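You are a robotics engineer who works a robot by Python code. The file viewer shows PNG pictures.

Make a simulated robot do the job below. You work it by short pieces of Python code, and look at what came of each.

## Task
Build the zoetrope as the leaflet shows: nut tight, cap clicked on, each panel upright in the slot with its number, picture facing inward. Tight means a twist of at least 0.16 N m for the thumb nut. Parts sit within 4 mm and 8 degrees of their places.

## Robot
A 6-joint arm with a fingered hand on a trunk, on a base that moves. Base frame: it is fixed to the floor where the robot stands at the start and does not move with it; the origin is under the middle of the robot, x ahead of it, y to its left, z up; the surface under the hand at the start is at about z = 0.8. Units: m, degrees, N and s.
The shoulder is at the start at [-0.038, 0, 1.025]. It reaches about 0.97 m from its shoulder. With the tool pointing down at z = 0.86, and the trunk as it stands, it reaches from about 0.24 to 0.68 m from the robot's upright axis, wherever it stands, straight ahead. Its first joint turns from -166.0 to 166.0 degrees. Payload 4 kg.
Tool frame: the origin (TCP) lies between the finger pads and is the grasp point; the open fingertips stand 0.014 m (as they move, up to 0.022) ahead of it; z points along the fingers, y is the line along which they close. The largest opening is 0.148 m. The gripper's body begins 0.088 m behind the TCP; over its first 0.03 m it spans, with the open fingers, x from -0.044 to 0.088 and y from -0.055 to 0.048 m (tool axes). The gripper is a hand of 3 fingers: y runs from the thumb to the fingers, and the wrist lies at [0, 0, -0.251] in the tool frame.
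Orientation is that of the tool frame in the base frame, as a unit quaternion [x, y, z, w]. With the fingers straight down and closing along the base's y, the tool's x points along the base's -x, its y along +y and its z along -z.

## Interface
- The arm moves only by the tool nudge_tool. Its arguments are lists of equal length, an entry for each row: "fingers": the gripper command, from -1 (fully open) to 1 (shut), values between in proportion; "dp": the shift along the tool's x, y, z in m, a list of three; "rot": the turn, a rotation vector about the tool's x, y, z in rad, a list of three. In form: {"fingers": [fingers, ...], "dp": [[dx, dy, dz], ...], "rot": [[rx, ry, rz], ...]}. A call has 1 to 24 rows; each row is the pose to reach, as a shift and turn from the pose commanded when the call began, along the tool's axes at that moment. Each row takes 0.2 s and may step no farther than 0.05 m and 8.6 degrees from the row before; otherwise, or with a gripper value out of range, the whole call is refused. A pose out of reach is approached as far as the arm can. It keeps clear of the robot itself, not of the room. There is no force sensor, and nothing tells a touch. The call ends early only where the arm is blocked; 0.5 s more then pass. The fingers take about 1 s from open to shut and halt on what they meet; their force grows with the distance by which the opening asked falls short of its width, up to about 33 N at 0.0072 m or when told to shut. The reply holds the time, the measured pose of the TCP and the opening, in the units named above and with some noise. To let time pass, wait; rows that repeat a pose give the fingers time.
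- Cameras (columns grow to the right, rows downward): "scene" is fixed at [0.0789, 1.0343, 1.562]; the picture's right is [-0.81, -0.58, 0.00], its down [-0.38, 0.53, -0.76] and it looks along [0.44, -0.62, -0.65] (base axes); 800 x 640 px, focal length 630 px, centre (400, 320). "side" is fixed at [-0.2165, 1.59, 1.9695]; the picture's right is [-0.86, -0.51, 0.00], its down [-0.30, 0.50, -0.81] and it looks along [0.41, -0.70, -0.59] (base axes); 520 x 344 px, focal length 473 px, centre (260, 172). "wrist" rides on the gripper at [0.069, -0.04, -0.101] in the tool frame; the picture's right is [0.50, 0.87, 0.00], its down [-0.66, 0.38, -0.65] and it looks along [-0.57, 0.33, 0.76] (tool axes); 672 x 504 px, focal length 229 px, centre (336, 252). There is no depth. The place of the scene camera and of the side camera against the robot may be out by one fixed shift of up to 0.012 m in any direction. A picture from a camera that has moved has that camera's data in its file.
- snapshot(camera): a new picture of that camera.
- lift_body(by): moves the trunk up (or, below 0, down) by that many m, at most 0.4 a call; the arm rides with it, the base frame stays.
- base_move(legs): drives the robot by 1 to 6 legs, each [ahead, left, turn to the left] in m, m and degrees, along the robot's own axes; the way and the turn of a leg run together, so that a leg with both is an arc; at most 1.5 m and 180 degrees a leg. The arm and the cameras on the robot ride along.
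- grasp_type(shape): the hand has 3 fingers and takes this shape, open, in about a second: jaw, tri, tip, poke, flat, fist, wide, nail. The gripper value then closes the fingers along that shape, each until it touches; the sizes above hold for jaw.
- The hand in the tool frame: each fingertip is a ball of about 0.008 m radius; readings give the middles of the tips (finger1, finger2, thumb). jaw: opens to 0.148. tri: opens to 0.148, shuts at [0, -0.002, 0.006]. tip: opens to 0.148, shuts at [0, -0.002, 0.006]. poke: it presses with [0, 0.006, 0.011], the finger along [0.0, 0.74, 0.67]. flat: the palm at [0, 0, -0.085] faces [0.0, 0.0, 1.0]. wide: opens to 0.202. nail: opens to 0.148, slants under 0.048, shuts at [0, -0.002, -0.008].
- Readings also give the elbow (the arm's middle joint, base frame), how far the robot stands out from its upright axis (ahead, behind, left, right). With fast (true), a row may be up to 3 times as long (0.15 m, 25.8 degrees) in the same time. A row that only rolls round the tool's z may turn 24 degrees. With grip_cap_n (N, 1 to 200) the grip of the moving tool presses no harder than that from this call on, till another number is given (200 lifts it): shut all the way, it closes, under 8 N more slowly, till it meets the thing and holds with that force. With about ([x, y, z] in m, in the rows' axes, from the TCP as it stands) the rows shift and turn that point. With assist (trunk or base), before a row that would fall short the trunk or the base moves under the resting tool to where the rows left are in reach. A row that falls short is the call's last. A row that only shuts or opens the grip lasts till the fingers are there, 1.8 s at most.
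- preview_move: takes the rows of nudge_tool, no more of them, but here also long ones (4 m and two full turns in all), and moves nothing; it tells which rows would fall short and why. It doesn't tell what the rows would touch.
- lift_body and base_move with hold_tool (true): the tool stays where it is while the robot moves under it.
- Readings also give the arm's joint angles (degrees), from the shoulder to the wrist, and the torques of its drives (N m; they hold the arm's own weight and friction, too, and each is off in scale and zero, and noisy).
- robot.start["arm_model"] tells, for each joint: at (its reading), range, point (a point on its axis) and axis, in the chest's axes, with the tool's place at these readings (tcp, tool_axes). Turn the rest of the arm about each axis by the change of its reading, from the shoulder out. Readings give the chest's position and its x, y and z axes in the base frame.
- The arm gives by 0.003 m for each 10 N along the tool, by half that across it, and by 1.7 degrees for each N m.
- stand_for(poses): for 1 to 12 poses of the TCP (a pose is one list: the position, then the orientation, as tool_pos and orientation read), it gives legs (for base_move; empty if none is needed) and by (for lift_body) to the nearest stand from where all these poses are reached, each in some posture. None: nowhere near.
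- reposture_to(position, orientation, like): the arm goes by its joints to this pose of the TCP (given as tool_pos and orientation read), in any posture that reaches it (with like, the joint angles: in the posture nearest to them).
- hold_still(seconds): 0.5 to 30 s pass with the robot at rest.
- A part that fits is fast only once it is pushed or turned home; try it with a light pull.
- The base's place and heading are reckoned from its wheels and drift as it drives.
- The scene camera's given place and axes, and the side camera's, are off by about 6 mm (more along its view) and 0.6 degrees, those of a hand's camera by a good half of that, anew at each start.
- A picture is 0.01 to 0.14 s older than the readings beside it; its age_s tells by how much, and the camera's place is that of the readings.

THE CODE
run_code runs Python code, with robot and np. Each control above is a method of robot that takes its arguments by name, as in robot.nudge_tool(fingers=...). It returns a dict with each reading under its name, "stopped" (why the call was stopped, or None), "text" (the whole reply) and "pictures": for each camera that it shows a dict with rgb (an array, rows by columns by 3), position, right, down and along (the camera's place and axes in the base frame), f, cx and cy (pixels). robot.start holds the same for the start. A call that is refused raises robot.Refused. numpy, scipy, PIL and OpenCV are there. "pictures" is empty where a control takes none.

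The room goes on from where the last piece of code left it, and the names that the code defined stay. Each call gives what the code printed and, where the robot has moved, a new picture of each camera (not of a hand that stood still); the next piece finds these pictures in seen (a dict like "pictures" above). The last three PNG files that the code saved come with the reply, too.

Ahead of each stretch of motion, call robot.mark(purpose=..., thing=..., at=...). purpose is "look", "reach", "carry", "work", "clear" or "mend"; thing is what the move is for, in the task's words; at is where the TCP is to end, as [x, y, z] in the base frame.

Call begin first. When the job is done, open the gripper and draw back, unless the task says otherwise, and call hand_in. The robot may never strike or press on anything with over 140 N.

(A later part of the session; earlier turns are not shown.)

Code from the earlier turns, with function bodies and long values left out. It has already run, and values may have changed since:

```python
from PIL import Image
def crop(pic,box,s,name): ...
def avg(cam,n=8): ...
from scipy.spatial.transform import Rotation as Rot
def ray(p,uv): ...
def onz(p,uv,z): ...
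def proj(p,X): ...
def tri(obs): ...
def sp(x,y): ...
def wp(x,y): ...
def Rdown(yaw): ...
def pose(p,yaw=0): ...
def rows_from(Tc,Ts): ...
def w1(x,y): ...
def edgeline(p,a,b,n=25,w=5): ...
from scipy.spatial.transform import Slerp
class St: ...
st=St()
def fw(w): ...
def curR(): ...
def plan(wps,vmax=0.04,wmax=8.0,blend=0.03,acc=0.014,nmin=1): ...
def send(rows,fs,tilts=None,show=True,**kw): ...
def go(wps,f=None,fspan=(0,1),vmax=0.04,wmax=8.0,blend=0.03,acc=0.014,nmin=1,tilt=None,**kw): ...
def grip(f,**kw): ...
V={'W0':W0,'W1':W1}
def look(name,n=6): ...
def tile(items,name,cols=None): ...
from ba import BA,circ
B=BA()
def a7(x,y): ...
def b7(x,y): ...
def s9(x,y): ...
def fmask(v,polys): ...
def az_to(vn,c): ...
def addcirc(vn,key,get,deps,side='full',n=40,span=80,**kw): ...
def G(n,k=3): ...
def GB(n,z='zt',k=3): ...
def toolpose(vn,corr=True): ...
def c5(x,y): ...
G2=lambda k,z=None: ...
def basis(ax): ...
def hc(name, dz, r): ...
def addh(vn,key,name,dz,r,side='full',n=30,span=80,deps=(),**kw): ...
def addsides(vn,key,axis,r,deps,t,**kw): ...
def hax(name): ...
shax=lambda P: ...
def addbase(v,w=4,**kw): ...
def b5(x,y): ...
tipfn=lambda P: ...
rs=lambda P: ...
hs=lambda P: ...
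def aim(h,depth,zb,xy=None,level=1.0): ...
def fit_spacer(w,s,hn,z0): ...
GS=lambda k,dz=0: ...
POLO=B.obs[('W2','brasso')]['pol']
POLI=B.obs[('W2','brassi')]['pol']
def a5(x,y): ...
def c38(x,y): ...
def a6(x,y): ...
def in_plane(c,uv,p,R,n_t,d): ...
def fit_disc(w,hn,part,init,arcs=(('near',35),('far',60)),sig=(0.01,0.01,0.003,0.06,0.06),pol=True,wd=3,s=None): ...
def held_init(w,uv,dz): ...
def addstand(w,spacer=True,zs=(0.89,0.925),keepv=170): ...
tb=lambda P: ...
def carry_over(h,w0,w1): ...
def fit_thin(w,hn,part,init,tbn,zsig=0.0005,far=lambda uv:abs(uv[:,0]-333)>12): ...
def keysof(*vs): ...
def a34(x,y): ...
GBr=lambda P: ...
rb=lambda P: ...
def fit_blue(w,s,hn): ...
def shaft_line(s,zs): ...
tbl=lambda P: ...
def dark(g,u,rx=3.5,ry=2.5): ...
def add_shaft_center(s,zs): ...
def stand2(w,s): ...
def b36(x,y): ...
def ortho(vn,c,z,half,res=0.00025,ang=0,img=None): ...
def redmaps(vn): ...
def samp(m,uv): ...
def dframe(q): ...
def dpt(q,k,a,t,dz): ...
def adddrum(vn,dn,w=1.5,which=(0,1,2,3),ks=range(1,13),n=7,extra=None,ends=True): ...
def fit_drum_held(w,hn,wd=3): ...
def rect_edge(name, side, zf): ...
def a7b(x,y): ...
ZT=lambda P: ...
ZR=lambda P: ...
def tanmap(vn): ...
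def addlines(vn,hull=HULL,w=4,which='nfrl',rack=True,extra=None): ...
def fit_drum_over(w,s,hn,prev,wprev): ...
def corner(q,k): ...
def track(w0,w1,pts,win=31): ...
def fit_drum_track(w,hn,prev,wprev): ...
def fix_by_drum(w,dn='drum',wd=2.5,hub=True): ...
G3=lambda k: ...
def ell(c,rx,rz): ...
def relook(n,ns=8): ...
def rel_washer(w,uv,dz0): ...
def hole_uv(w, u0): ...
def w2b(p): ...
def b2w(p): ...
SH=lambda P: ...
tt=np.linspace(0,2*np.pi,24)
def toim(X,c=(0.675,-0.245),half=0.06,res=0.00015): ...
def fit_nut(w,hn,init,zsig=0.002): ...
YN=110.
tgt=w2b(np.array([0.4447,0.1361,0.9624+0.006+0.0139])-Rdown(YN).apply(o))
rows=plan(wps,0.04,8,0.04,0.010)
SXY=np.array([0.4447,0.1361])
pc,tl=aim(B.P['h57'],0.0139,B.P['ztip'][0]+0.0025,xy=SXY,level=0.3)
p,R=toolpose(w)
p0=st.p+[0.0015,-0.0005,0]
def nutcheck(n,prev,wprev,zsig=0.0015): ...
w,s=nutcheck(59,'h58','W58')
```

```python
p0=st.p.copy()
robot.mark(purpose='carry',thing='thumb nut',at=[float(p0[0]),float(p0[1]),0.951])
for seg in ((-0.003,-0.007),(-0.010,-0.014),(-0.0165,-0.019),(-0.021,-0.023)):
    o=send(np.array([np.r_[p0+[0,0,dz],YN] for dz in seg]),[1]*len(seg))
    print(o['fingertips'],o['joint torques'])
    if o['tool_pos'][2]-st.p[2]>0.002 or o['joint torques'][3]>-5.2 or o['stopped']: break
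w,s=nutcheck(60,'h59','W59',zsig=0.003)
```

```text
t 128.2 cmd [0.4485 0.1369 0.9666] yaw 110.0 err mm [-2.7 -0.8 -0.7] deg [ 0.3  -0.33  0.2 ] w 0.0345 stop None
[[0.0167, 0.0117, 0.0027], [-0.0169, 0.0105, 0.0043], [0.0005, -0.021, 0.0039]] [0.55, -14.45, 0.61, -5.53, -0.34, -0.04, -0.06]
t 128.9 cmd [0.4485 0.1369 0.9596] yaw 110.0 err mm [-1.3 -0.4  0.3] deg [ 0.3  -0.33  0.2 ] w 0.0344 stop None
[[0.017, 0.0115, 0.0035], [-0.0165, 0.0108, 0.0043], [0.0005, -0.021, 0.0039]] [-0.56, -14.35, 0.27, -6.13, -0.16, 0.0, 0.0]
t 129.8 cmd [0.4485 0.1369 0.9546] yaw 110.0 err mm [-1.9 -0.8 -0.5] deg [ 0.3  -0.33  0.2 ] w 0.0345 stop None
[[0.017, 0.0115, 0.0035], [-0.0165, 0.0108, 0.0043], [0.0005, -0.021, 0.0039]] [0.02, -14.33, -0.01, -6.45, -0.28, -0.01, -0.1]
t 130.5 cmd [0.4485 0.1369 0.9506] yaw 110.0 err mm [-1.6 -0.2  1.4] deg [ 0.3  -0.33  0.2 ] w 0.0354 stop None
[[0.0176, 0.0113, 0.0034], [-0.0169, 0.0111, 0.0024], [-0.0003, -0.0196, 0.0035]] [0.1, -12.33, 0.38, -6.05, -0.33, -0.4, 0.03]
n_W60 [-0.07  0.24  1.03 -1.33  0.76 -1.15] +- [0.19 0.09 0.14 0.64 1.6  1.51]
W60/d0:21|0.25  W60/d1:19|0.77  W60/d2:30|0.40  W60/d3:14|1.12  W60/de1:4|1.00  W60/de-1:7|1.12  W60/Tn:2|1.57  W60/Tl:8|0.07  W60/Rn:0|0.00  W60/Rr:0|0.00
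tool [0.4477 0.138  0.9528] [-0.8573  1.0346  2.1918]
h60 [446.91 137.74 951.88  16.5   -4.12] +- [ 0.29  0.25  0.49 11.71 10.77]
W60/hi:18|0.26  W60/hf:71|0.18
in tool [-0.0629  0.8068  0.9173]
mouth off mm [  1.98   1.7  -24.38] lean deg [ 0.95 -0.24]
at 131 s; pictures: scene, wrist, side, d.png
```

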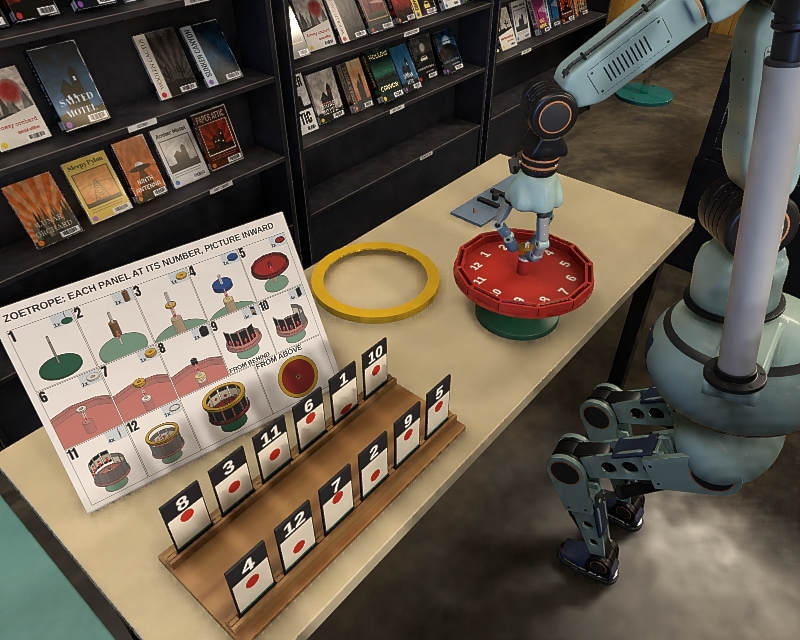

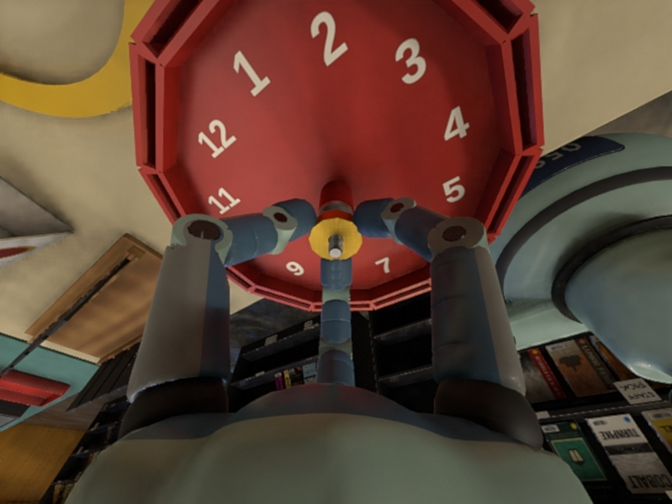

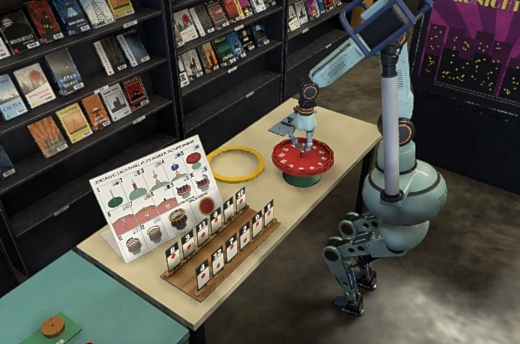

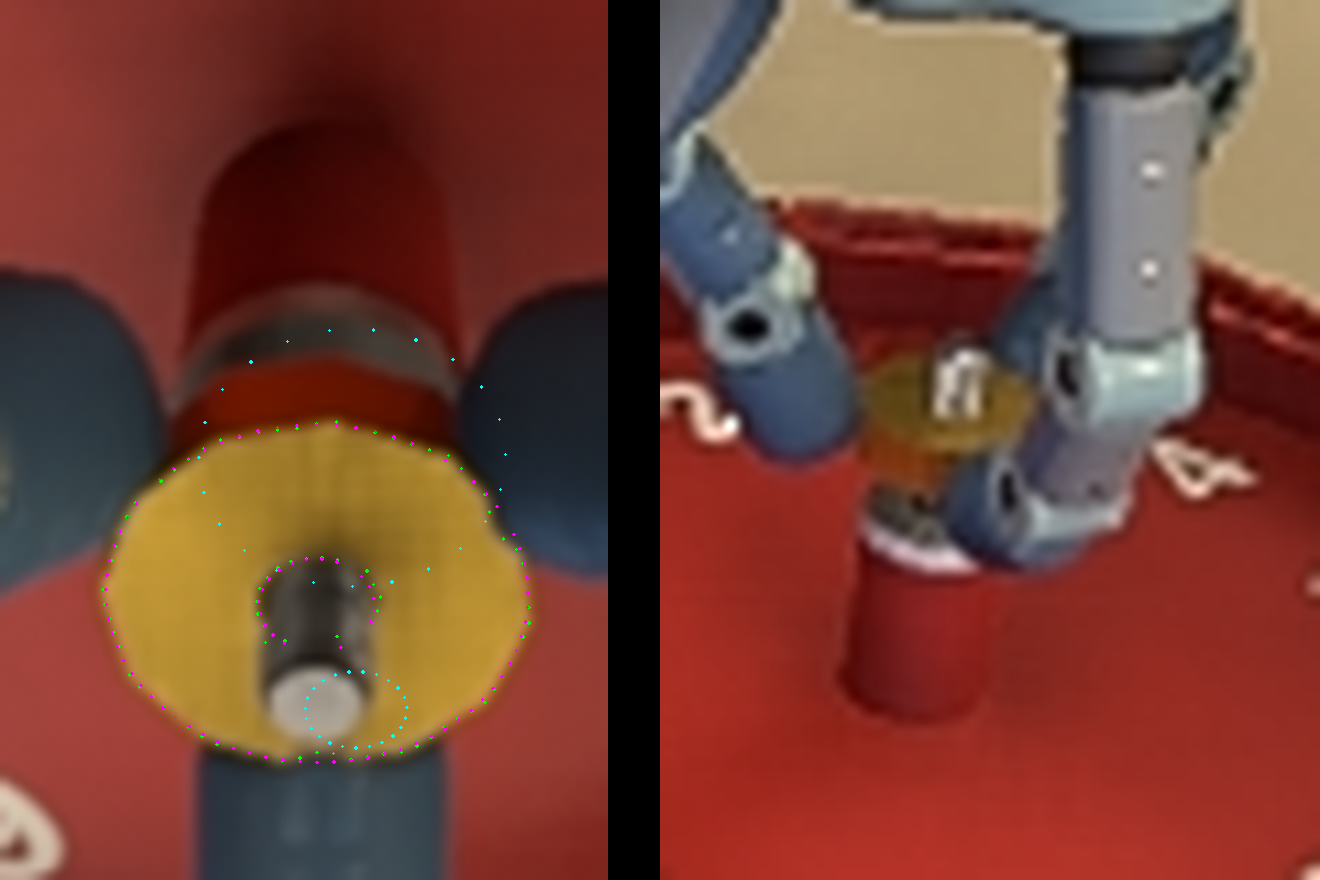

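```python
def fixd(w,init=None,dn='drum',freeyaw=False,wd=2.0,lines=True,quiet=False,sig=(0.002,0.002),**kw):
    """camera pose from the drum; tries a grid of starts and keeps the best"""
    for k in keysof(w): del B.obs[k]
    best=None; d0=B.P[dn].copy()
    starts=[np.zeros(3) if init is None else np.array(init[:3])]
    starts+=[starts[0]+[a,b,0] for a,b in ((.002,0),(-.002,0),(0,.002),(0,-.002))]
    for s0 in starts:
        B.P[dn]=d0.copy()
        B.add('n_'+w,np.r_[s0,0,0,0],np.r_[[sig[0]]*3,[sig[1]]*3],mean=np.zeros(6))
        adddrum(w,dn,w=wd,**kw); kk=[k for k in keysof(w) if k[1][0]=='d']
        B.run(['n_'+w],kk,ws=(None,2,1.5),it=3)
        r=np.concatenate([B.res1(k,B.P) for k in kk]); sc=(np.abs(r)<0.35).sum()
        if best is None or sc>best[0]: best=(sc,len(r),B.P['n_'+w].copy())
        if sc>0.72*len(r) and sc>120: break
    B.P['n_'+w]=best[2]; adddrum(w,dn,w=1.5,**kw)
    B.run(['n_'+w],keysof(w),ws=(1.5,))
    if not quiet: print(best[:2]); B.report(['n_'+w],keysof(w))
def nutcheck(n,prev,wprev,zsig=0.003,new=True):
    w,s=relook(n) if new else ('W%d'%n,'S%d'%n)
    fixd(w,B.P['n_'+wprev])
    p,R=toolpose(w); print('tool',p,(p-st.p)*1000)
    hn='h%d'%n; B.add(hn,carry_over(B.P[prev],wprev,w),[0.005,0.005,zsig,0.1,0.1])
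    addh(w,'hi',hn,0,lambda P:P['nut'][4],'near',n=12,span=70,deps=['nut'],w=2,pol=POLI)
    addh(w,'hf',hn,0,lambda P:P['nut'][3]+0.0001,'full',n=72,deps=['nut'],w=2.5,pol=np.array([1,0.7,-0.3])*np.sign(np.sum(POLO)))
    kk=[(w,'hi'),(w,'hf')]; B.run([hn],kk); B.report([hn],kk); print('in tool',R.inv().apply(B.P[hn][:3]-p)*1000)
    tile([(B.draw(w,np.array((296,165,372,275)),8,extra=[circ(*SXY,B.P['ztip'][0],0.003,tt),circ(*SXY,0.933,0.0121,tt)]),(0,0,608,880),1),(V[s],(500,210,560,290),11)],'d.png')
    return w,s
w,s=nutcheck(60,'h59','W59',new=False)
```

```text
(np.int64(178), 206)
n_W60 [-2.53 -0.95  0.73 -0.12  0.07 -1.03] +- [0.09 0.1  0.04 0.95 0.91 0.63]
W60/d0:51|0.10  W60/d1:50|0.18  W60/d2:42|0.09  W60/d3:31|0.13  W60/de1:16|0.18  W60/de-1:16|0.20
tool [0.4452 0.1368 0.9525] [-3.3199 -0.1665  1.8892]
h60 [444.4  136.58 951.48  17.61  -6.34] +- [ 0.29  0.25  0.49 11.74 10.86]
W60/hi:10|0.23  W60/hf:71|0.19
in tool [-0.1205  0.8444  1.0126]
at 131 s; pictures: d.png
```

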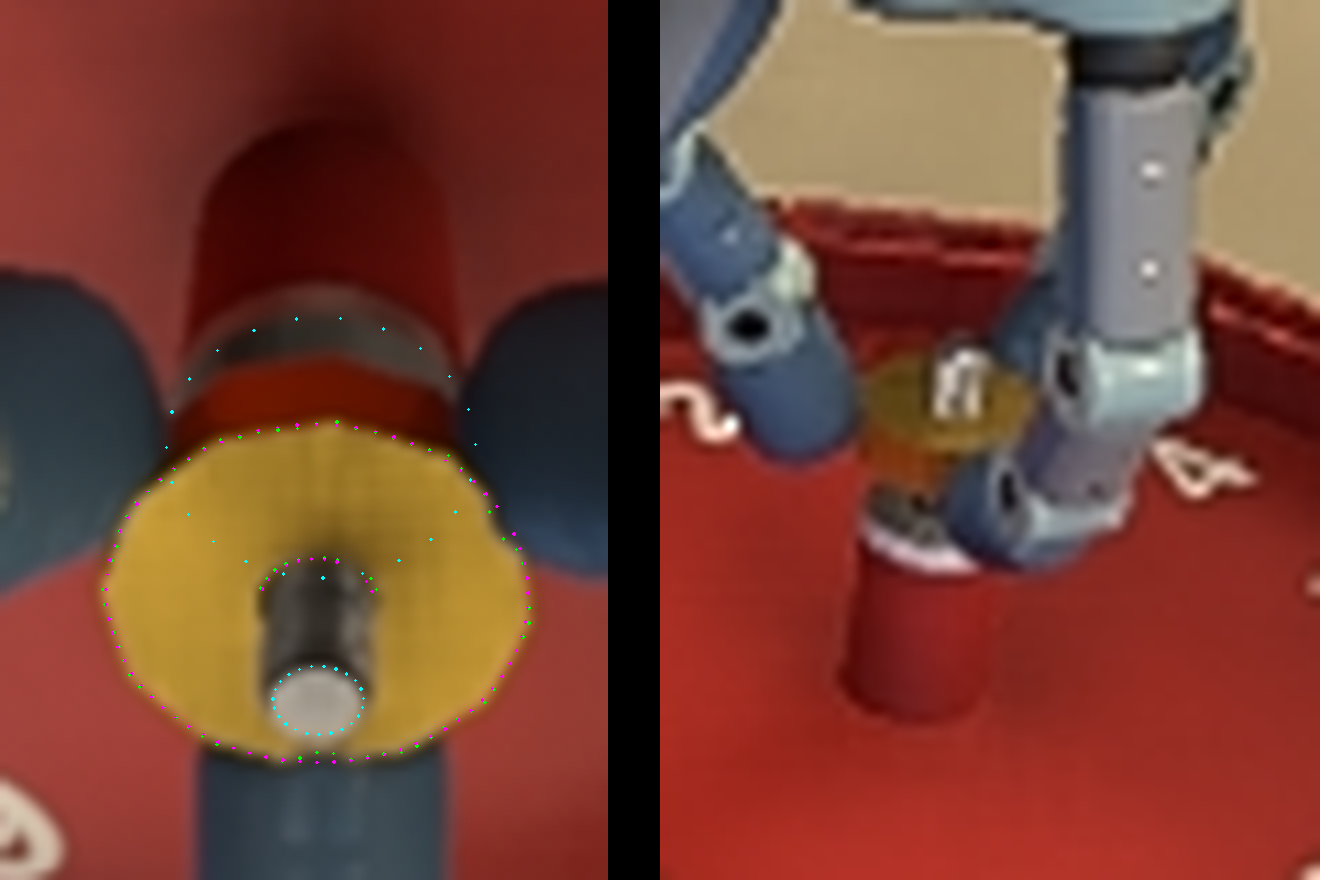

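```python
CEN=st.p[:2]+np.array([-0.0008,0.0003]); OFF0=st.p[:2]-CEN; Y0=st.yaw
def screw(dyaw,dz,step=15,**kw):
    n=int(np.ceil(abs(dyaw)/step)); rows=[]
    for i in range(1,n+1):
        ya=st.yaw+dyaw*i/n; o=Rot.from_euler('z',ya-Y0,degrees=True).apply(np.r_[OFF0,0])
        rows.append([CEN[0]+o[0],CEN[1]+o[1],st.p[2]+dz*i/n,ya])
    tl=[Slerp([0,1],Rot.concatenate([st.tilt,Rot.identity()]))((i+1)/n) for i in range(n)]
    o=send(np.array(rows),[st.f]*n,tilts=tl,**kw); print(o['fingertips'],o['joint angles'][6],o['joint torques']); return o
robot.mark(purpose='work',thing='thumb nut',at=[float(CEN[0]),float(CEN[1]),0.947])
try: screw(-120,-0.0013,step=15)
except robot.Refused as e:
    print('refused',e); screw(-120,-0.0013,step=8.4)
w,s=nutcheck(61,'h60','W60')
```

```text
t 132.5 cmd [0.4471 0.1367 0.9493] yaw -10.0 err mm [-1.6 -1.1  1.9] deg [ 0.19 -0.48  0.6 ] w 0.0358 stop None
[[0.0176, 0.0113, 0.0034], [-0.0177, 0.0101, 0.0024], [0.0001, -0.0214, 0.0033]] -38.7 [0.04, -10.98, 0.57, -4.26, -0.2, 0.0, -0.02]
(np.int64(183), 188)
n_W61 [-2.09 -0.88  1.41 -0.87  2.45 -0.68] +- [0.08 0.1  0.04 0.96 0.8  0.59]
W61/d0:51|0.07  W61/d1:44|0.11  W61/d2:28|0.08  W61/d3:41|0.10  W61/de1:12|0.15  W61/de-1:12|0.10
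tool [0.4459 0.1359 0.9517] [-1.1833 -0.8232  2.3794]
h61 [446.63 136.56 950.37  -9.97 -13.07] +- [ 0.48  0.22  0.69 12.18 14.71]
W61/hi:7|0.79  W61/hf:57|0.17
in tool [-0.5907  0.7975  1.3238]
at 132 s; pictures: scene, wrist, side, d.png
```

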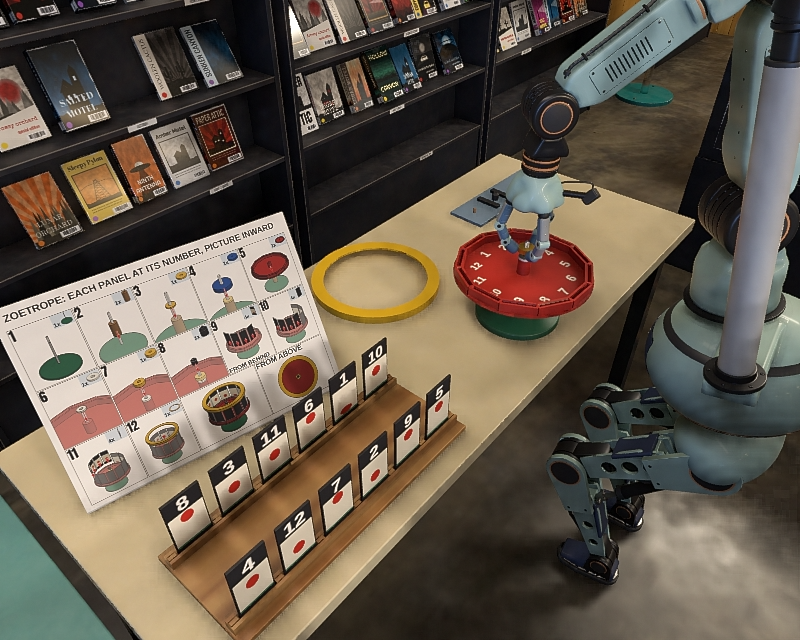

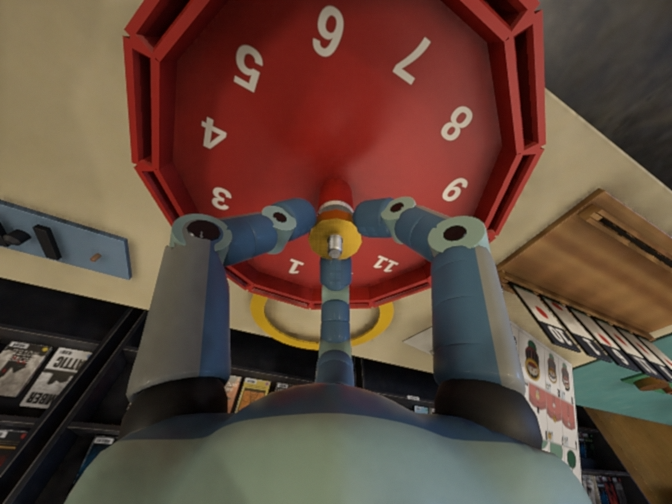

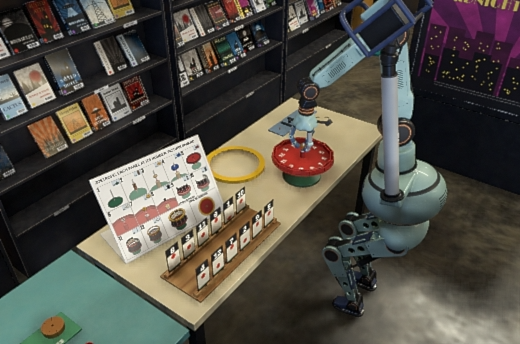

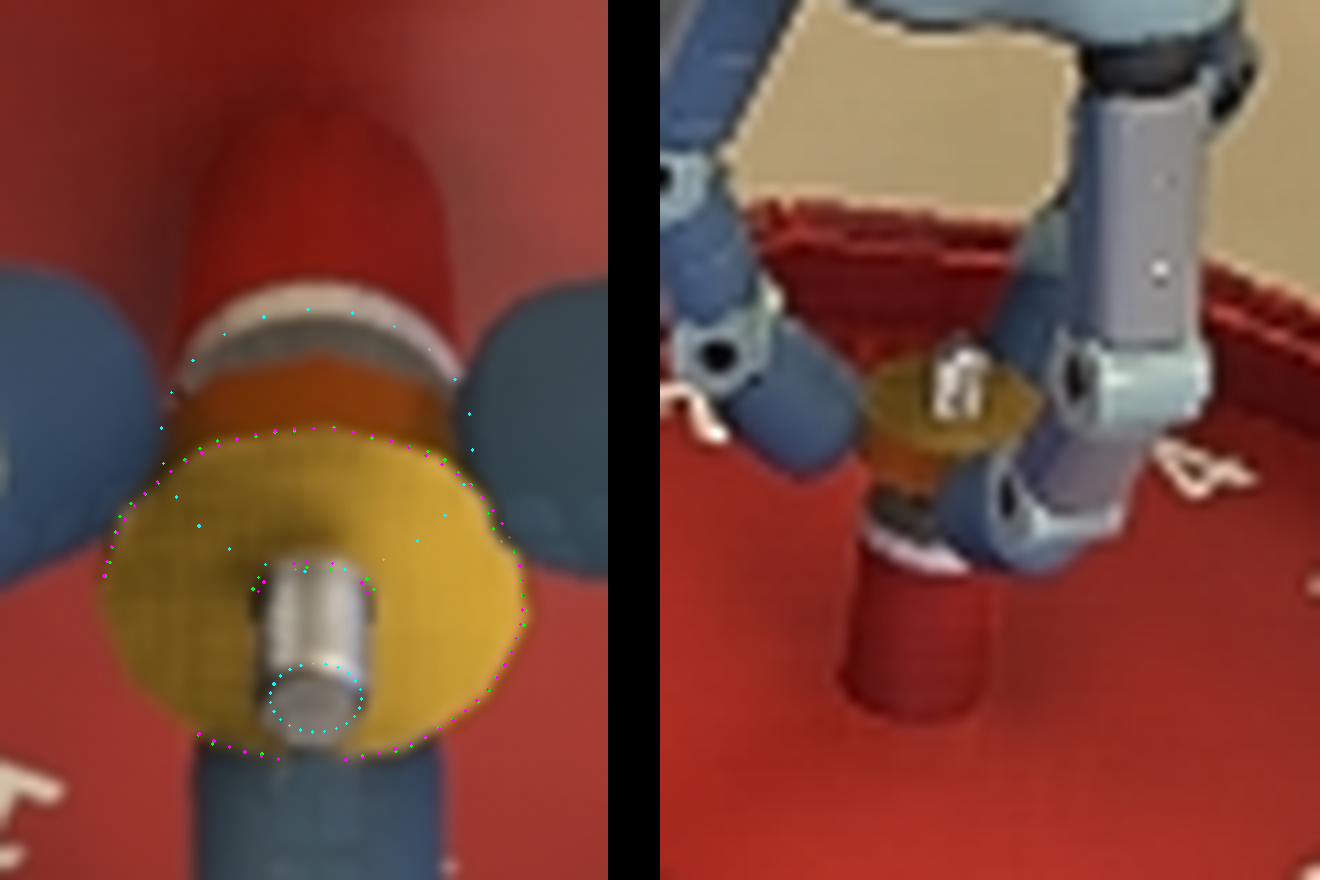

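```python
for seg in (-105,-100):
    o=screw(seg,-0.0005,step=18)
    if abs(o['joint torques'][6])>0.15 or o['stopped']: break
w,s=nutcheck(62,'h61','W61')
```

```text
t 134.1 cmd [0.4474 0.138  0.9488] yaw -115.0 err mm [-1.7 -2.1  1.9] deg [ 0.06 -0.1   0.35] w 0.0352 stop None
[[0.0158, 0.0102, 0.0027], [-0.0177, 0.0101, 0.0024], [0.001, -0.0204, 0.0044]] 66.5 [-0.83, -12.09, 0.23, -4.89, -0.13, -0.24, 0.01]
t 135.8 cmd [0.4486 0.1374 0.9483] yaw -215.0 err mm [-1.7 -1.6  3. ] deg [ 0.11 -0.03  0.2 ] w 0.0347 stop None
[[0.0168, 0.0117, 0.0027], [-0.017, 0.0106, 0.0028], [0.0001, -0.0192, 0.0037]] 166.4 [-0.05, -11.18, -0.12, -5.19, -0.08, -0.27, -0.03]
(np.int64(181), 203)
n_W62 [-1.97 -1.73  0.66  0.28  2.2  -0.34] +- [0.07 0.1  0.04 0.96 0.82 0.6 ]
W62/d0:49|0.12  W62/d1:47|0.18  W62/d2:42|0.10  W62/d3:36|0.13  W62/de1:15|0.20  W62/de-1:15|0.07
tool [0.4447 0.1365 0.9506] [-3.909  -0.9307  2.3267]
h62 [443.82 136.22 950.08  17.87  10.06] +- [ 0.39  0.08  0.51 11.13 11.97]
W62/hi:10|0.39  W62/hf:69|0.17
in tool [-0.536   0.721   0.5499]
at 136 s; pictures: scene, wrist, side, d.png
```

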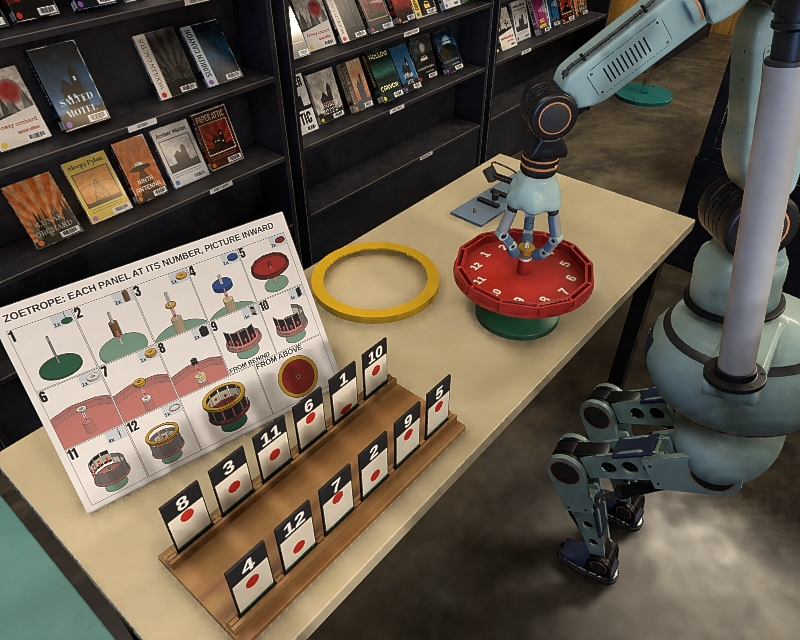

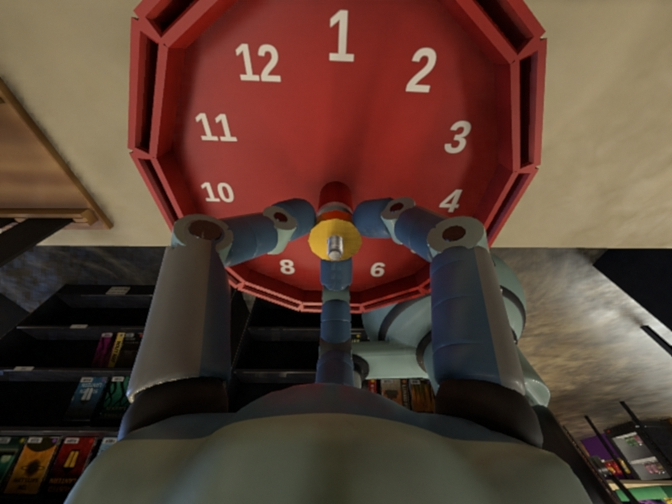

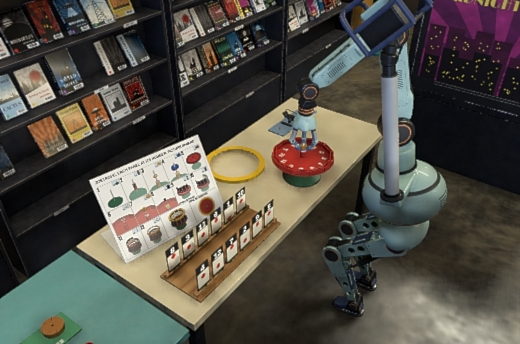

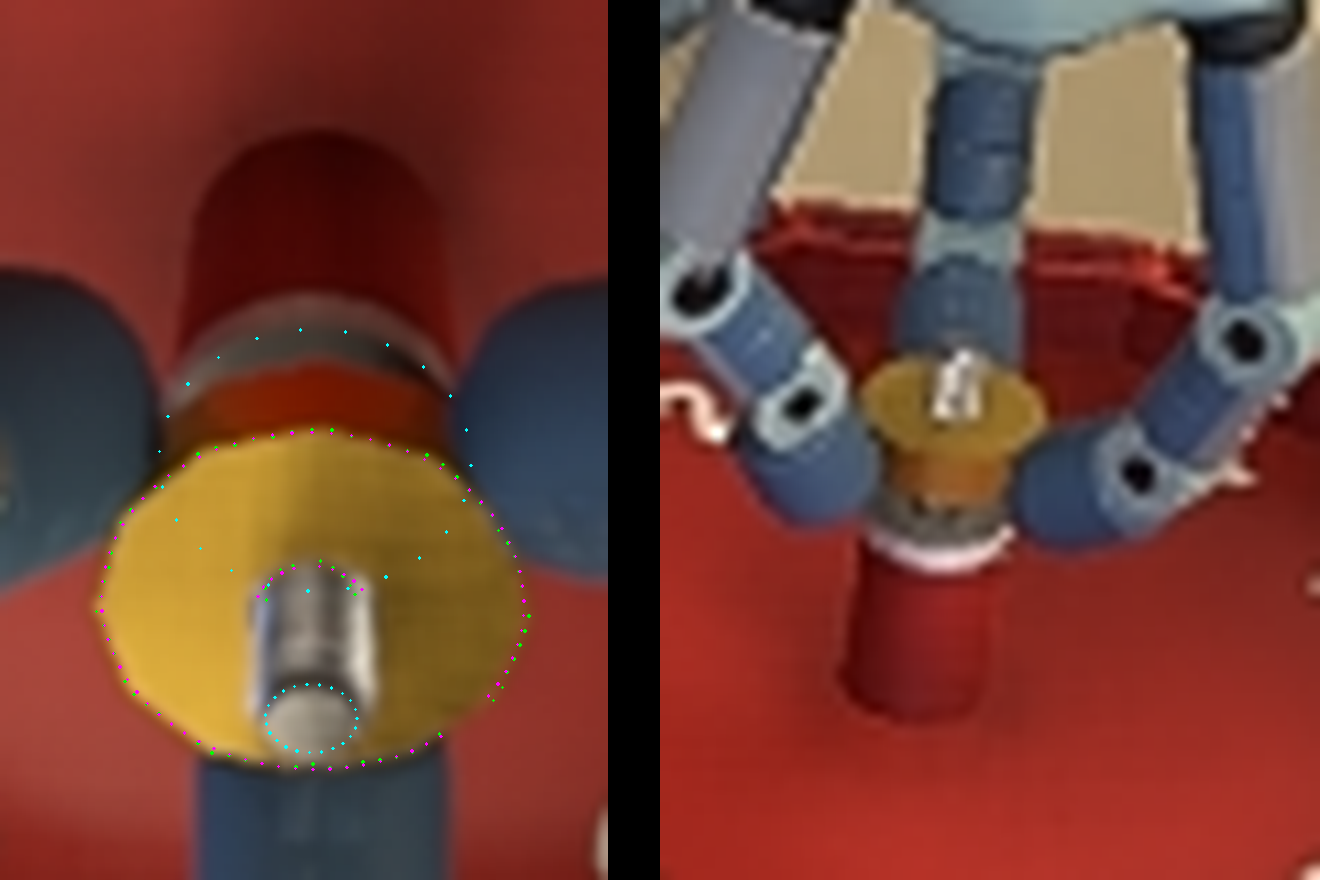

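```python
def circ_xy(ya): return CEN+Rot.from_euler('z',ya-Y0,degrees=True).apply(np.r_[OFF0,0])[:2]
def rewind(to,z,wopen=0.050):
    n=int(np.ceil(abs(to-st.yaw)/23.4)); ya0=st.yaw; z0=st.p[2]
    rows=[np.r_[st.p,st.yaw]]+[np.r_[circ_xy(ya0+(to-ya0)*i/n),z0+(z-z0)*i/n,ya0+(to-ya0)*i/n] for i in range(1,n+1)]
    fs=[fw(wopen)]*len(rows)
    rows+=[rows[-1]]*3; fs+=[1]*3
    o=send(np.array(rows),fs); print(o['fingertips'],o['joint angles'][6],o['joint torques']); return o
robot.mark(purpose='work',thing='thumb nut',at=[float(CEN[0]),float(CEN[1]),0.946])
rewind(115,0.9480)
for seg in (-165,-165):
    o=screw(seg,-0.0008,step=21)
    if abs(o['joint torques'][6])>0.15 or o['stopped']: break
w,s=nutcheck(63,'h62','W62',zsig=0.004)
```

```text
t 142.2 cmd [0.4486 0.137  0.948 ] yaw 115.0 err mm [-2.5 -1.7 -1.5] deg [ 0.35 -0.09  0.07] w 0.0221 stop None
[[0.0162, 0.009, 0.006], [-0.0179, 0.0096, 0.0062], [0.0002, -0.0199, 0.0057]] -163.9 [-0.61, -16.74, 0.6, -7.73, -0.11, -0.19, -0.06]
t 144.3 cmd [0.4469 0.1372 0.9472] yaw -50.0 err mm [-1.8 -0.3 -1.3] deg [ 0.36 -0.04  0.1 ] w 0.0211 stop None
[[0.0162, 0.009, 0.006], [-0.0162, 0.0098, 0.0066], [-0.0003, -0.0176, 0.0063]] 1.4 [-1.4, -18.23, 0.04, -8.42, 0.01, -0.14, -0.07]
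t 146.2 cmd [0.4486 0.1374 0.9464] yaw -215.0 err mm [-1.4 -1.4 -0.7] deg [ 0.4  -0.25  0.31] w 0.0208 stop None
[[0.0148, 0.0092, 0.0068], [-0.0166, 0.0095, 0.0059], [-0.0003, -0.0176, 0.0063]] 166.3 [-0.43, -17.56, 0.05, -9.09, -0.09, -0.19, 0.02]
(np.int64(173), 197)
n_W63 [-2.65 -1.26  1.01 -0.15  1.93 -1.7 ] +- [0.06 0.09 0.04 0.91 0.82 0.57]
W63/d0:49|0.12  W63/d1:46|0.15  W63/d2:38|0.09  W63/d3:36|0.12  W63/de1:14|0.16  W63/de-1:14|0.14
tool [0.4453 0.1361 0.9447] [-3.2621 -1.3667 -1.7494]
h63 [443.69 135.88 943.77  81.18 -13.38] +- [ 0.66  0.13  0.91 24.96 29.13]
W63/hi:6|0.75  W63/hf:28|0.62
in tool [-1.223   1.0958  0.8759]
at 146 s; pictures: scene, wrist, side, d.png
```

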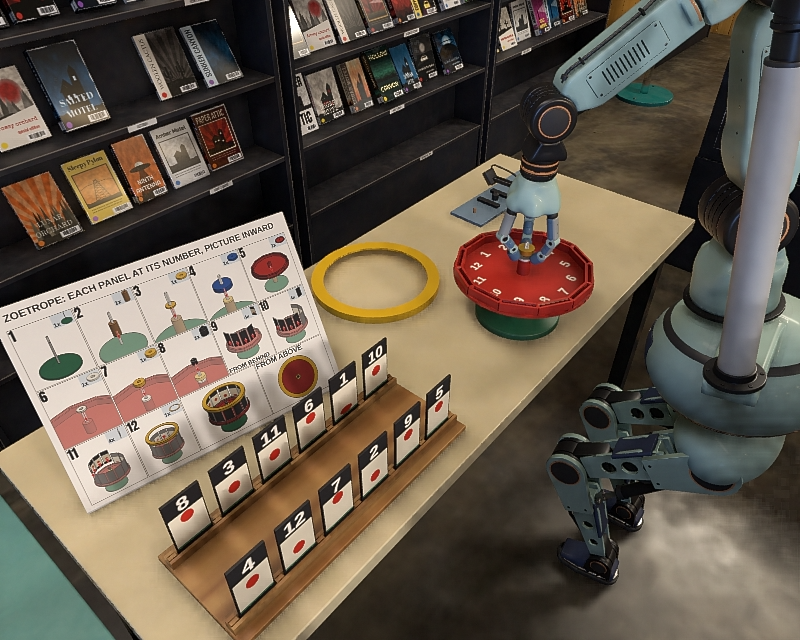

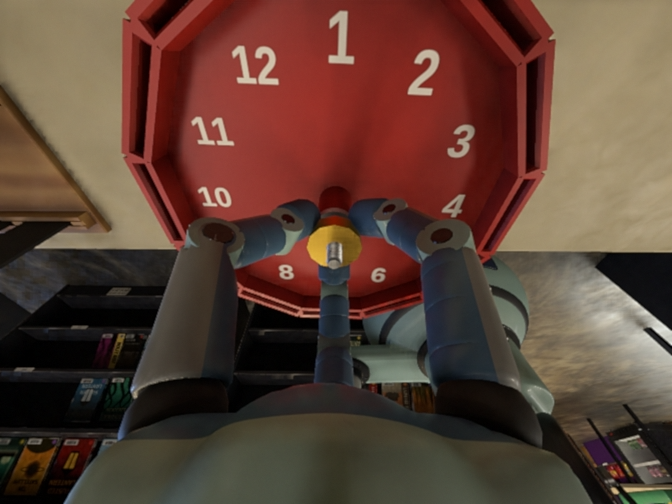

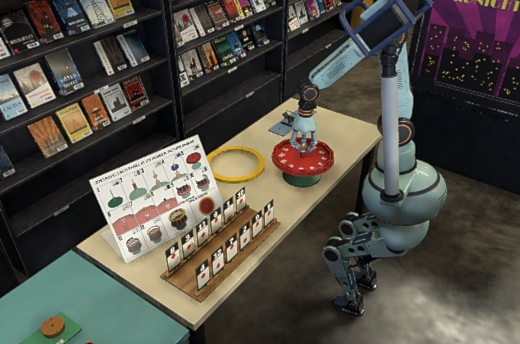

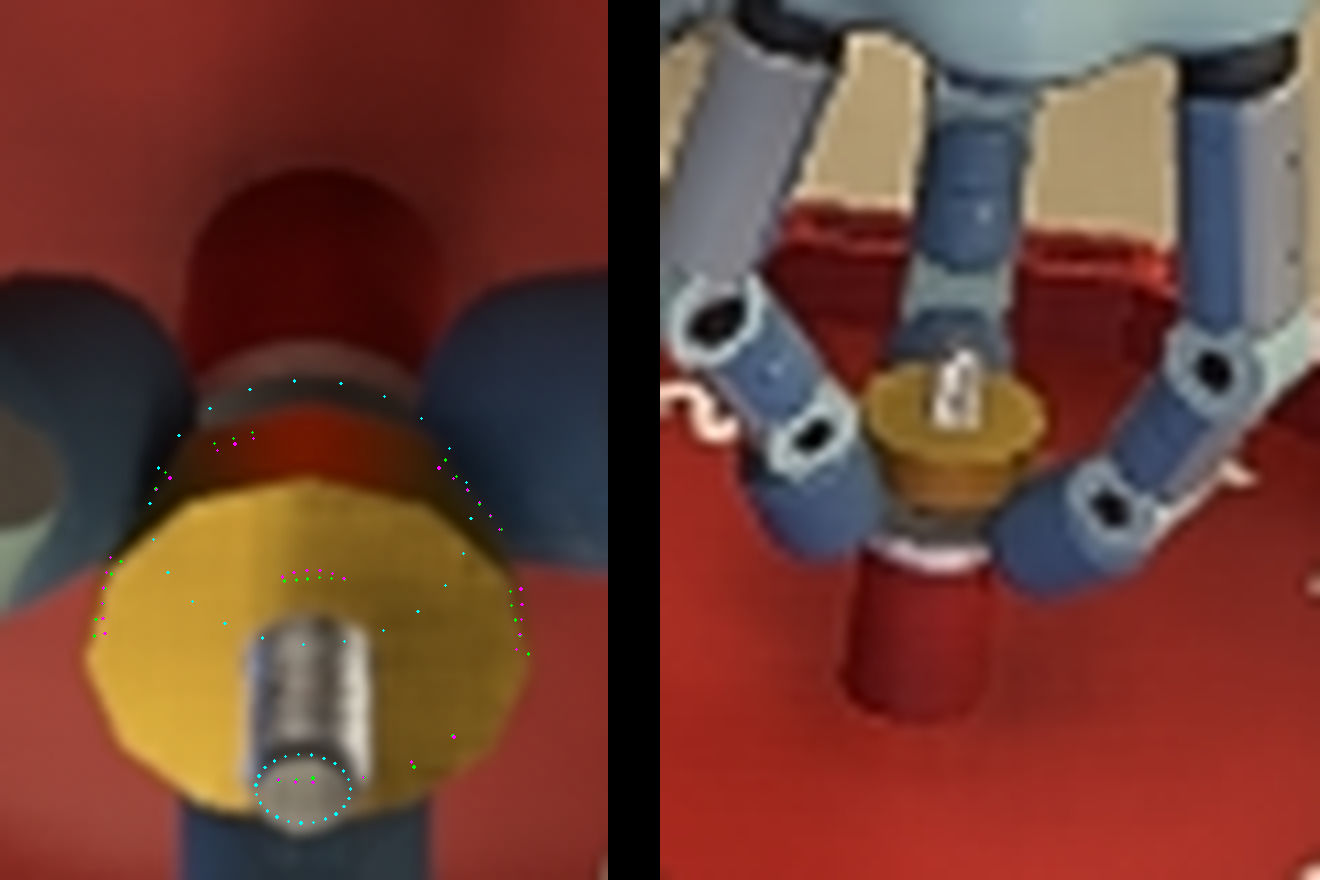

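```python
from scipy.ndimage import map_coordinates
def nut_z(w,z0=0.949):
    best=None
    for z in (z0-0.002,z0,z0+0.002):
        B.add('nz',[SXY[0],SXY[1],z],[0.0004,0.0004,0.01])
        addcirc(w,'nzo',lambda P:(*P['nz'],P['nut'][3]+0.0001),['nz','nut'],'full',n=72,w=2.5,pol=np.array([1,0.7,-0.3])*np.sign(np.sum(POLO)))
        B.run(['nz'],[(w,'nzo')]); r=B.res1((w,'nzo'),B.P); sc=(abs(r)<0.4).sum()
        if best is None or sc>best[0]: best=(sc,B.P['nz'].copy())
    del B.obs[(w,'nzo')]; return best
for k in ('W60','W61','W62','W63'): print(k,nut_z(k))
tile([(V['S62'],(510,235,542,272),22),(V['S63'],(510,235,542,272),22)],'d.png')
crop(V['S63'],(100,320,250,420),8,'l.png')
```

```text
W60 (np.int64(60), array([0.4448, 0.1362, 0.9522]))
W61 (np.int64(40), array([0.4453, 0.136 , 0.9522]))
W62 (np.int64(50), array([0.4445, 0.1361, 0.951 ]))
W63 (np.int64(54), array([0.4446, 0.136 , 0.9501]))
at 146 s; pictures: d.png, l.png
```

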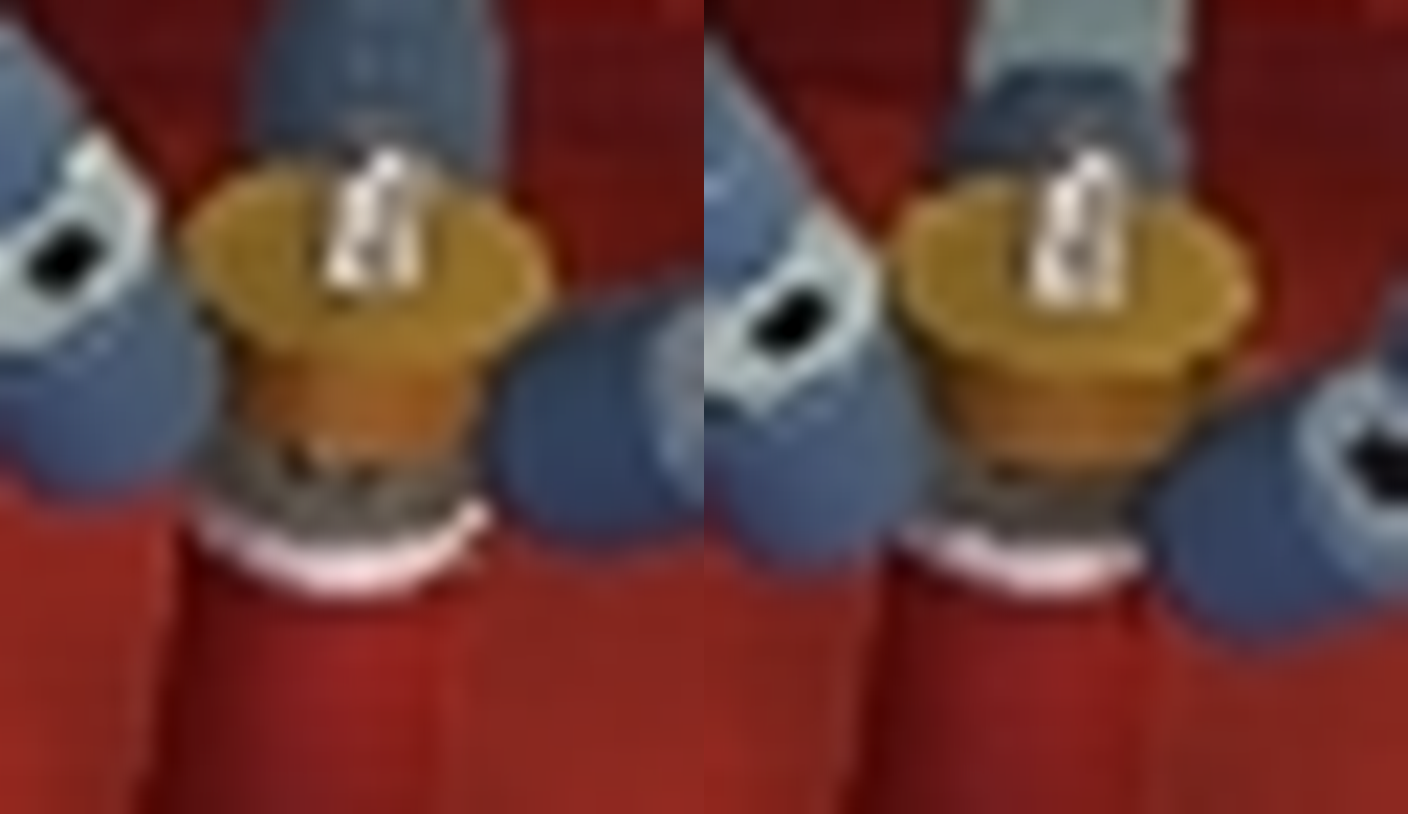

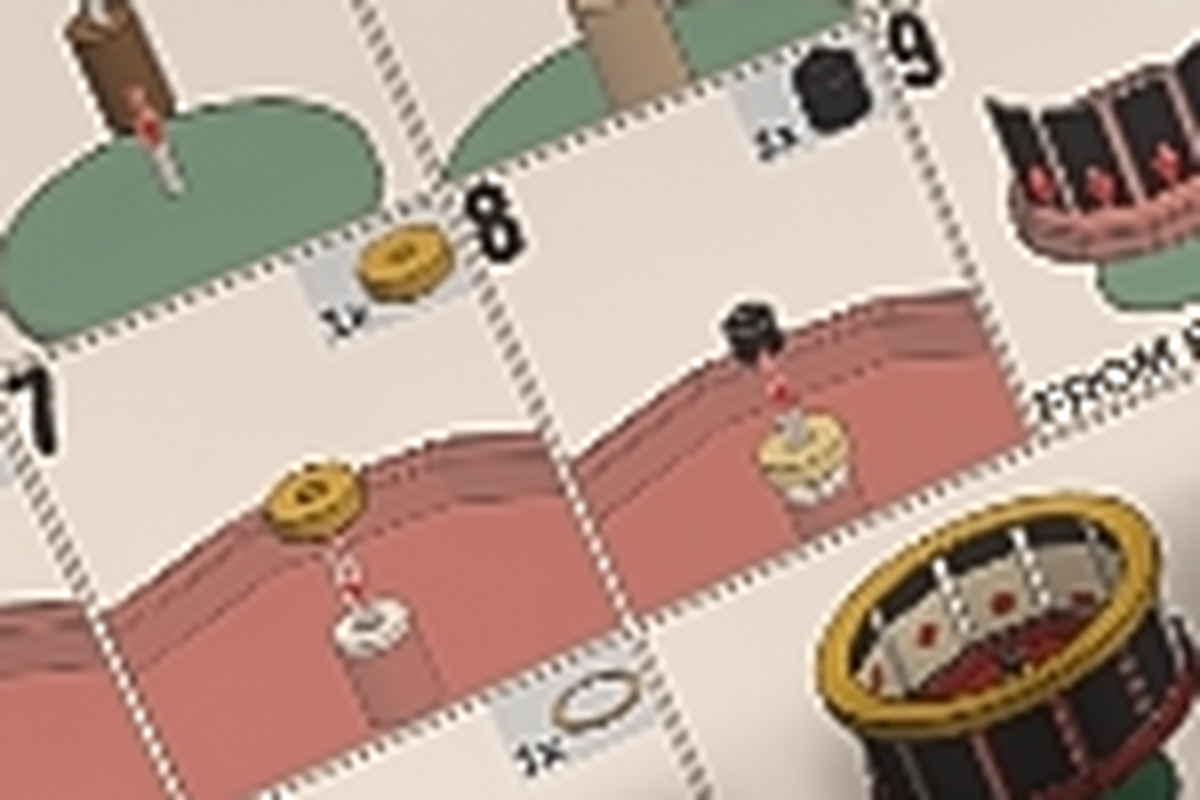

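```python
def nutlook(n,wprev,z0):
    w,s=relook(n); fixd(w,B.P['n_'+wprev]); p,R=toolpose(w); print('tool',p,(p-st.p)*1000); b=nut_z(w,z0); print('nut top',b)
    tile([(B.draw(w,np.array((296,165,372,275)),8,extra=[circ(*SXY,B.P['ztip'][0],0.003,tt),circ(*b[1],0.0149,tt)]),(0,0,608,880),1),(V[s],(500,210,560,290),11)],'d.png')
    return w,s
robot.mark(purpose='work',thing='thumb nut',at=[float(CEN[0]),float(CEN[1]),0.949])
rewind(115,0.9512)
for seg in (-165,-165):
    o=screw(seg,-0.0009,step=21)
    if abs(o['joint torques'][6])>0.15 or o['stopped']: break
w,s=nutlook(64,'W63',0.949)
```

```text
t 152.6 cmd [0.4486 0.137  0.9512] yaw 115.0 err mm [-1.1 -1.3 -0.2] deg [ 0.13 -0.22  0.16] w 0.0244 stop None
[[0.0172, 0.0089, 0.0057], [-0.0182, 0.0108, 0.0062], [-0.0012, -0.019, 0.0065]] -163.8 [-1.3, -14.52, 0.29, -6.58, 0.11, -0.03, -0.06]
t 154.6 cmd [0.4469 0.1372 0.9503] yaw -50.0 err mm [-1.9 -0.7  0.7] deg [ 0.11 -0.3   0.1 ] w 0.0236 stop None
[[0.0177, 0.0087, 0.0068], [-0.0176, 0.0113, 0.0052], [-0.0012, -0.019, 0.0065]] 1.8 [1.02, -14.83, -0.13, -6.34, -0.41, -0.03, 0.0]
t 156.8 cmd [0.4486 0.1374 0.9494] yaw -215.0 err mm [ 0.1 -0.4  0.3] deg [ 0.07 -0.14  0.34] w 0.0246 stop None
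[[0.0159, 0.0101, 0.0061], [-0.0192, 0.0101, 0.0051], [0.0003, -0.0178, 0.0057]] 166.1 [-2.39, -13.61, 0.44, -5.83, 0.2, 0.12, 0.02]
(np.int64(179), 209)
n_W64 [-0.75 -1.58  0.1  -0.68  1.79 -0.24] +- [0.07 0.1  0.04 0.93 0.8  0.58]
W64/d0:50|0.12  W64/d1:48|0.15  W64/d2:42|0.11  W64/d3:38|0.12  W64/de1:15|0.14  W64/de-1:16|0.13
tool [0.4463 0.136  0.9497] [-2.3164 -1.4115  0.3241]
nut top (np.int64(45), array([0.4447, 0.1359, 0.949 ]))
at 157 s; pictures: scene, wrist, side, d.png
```

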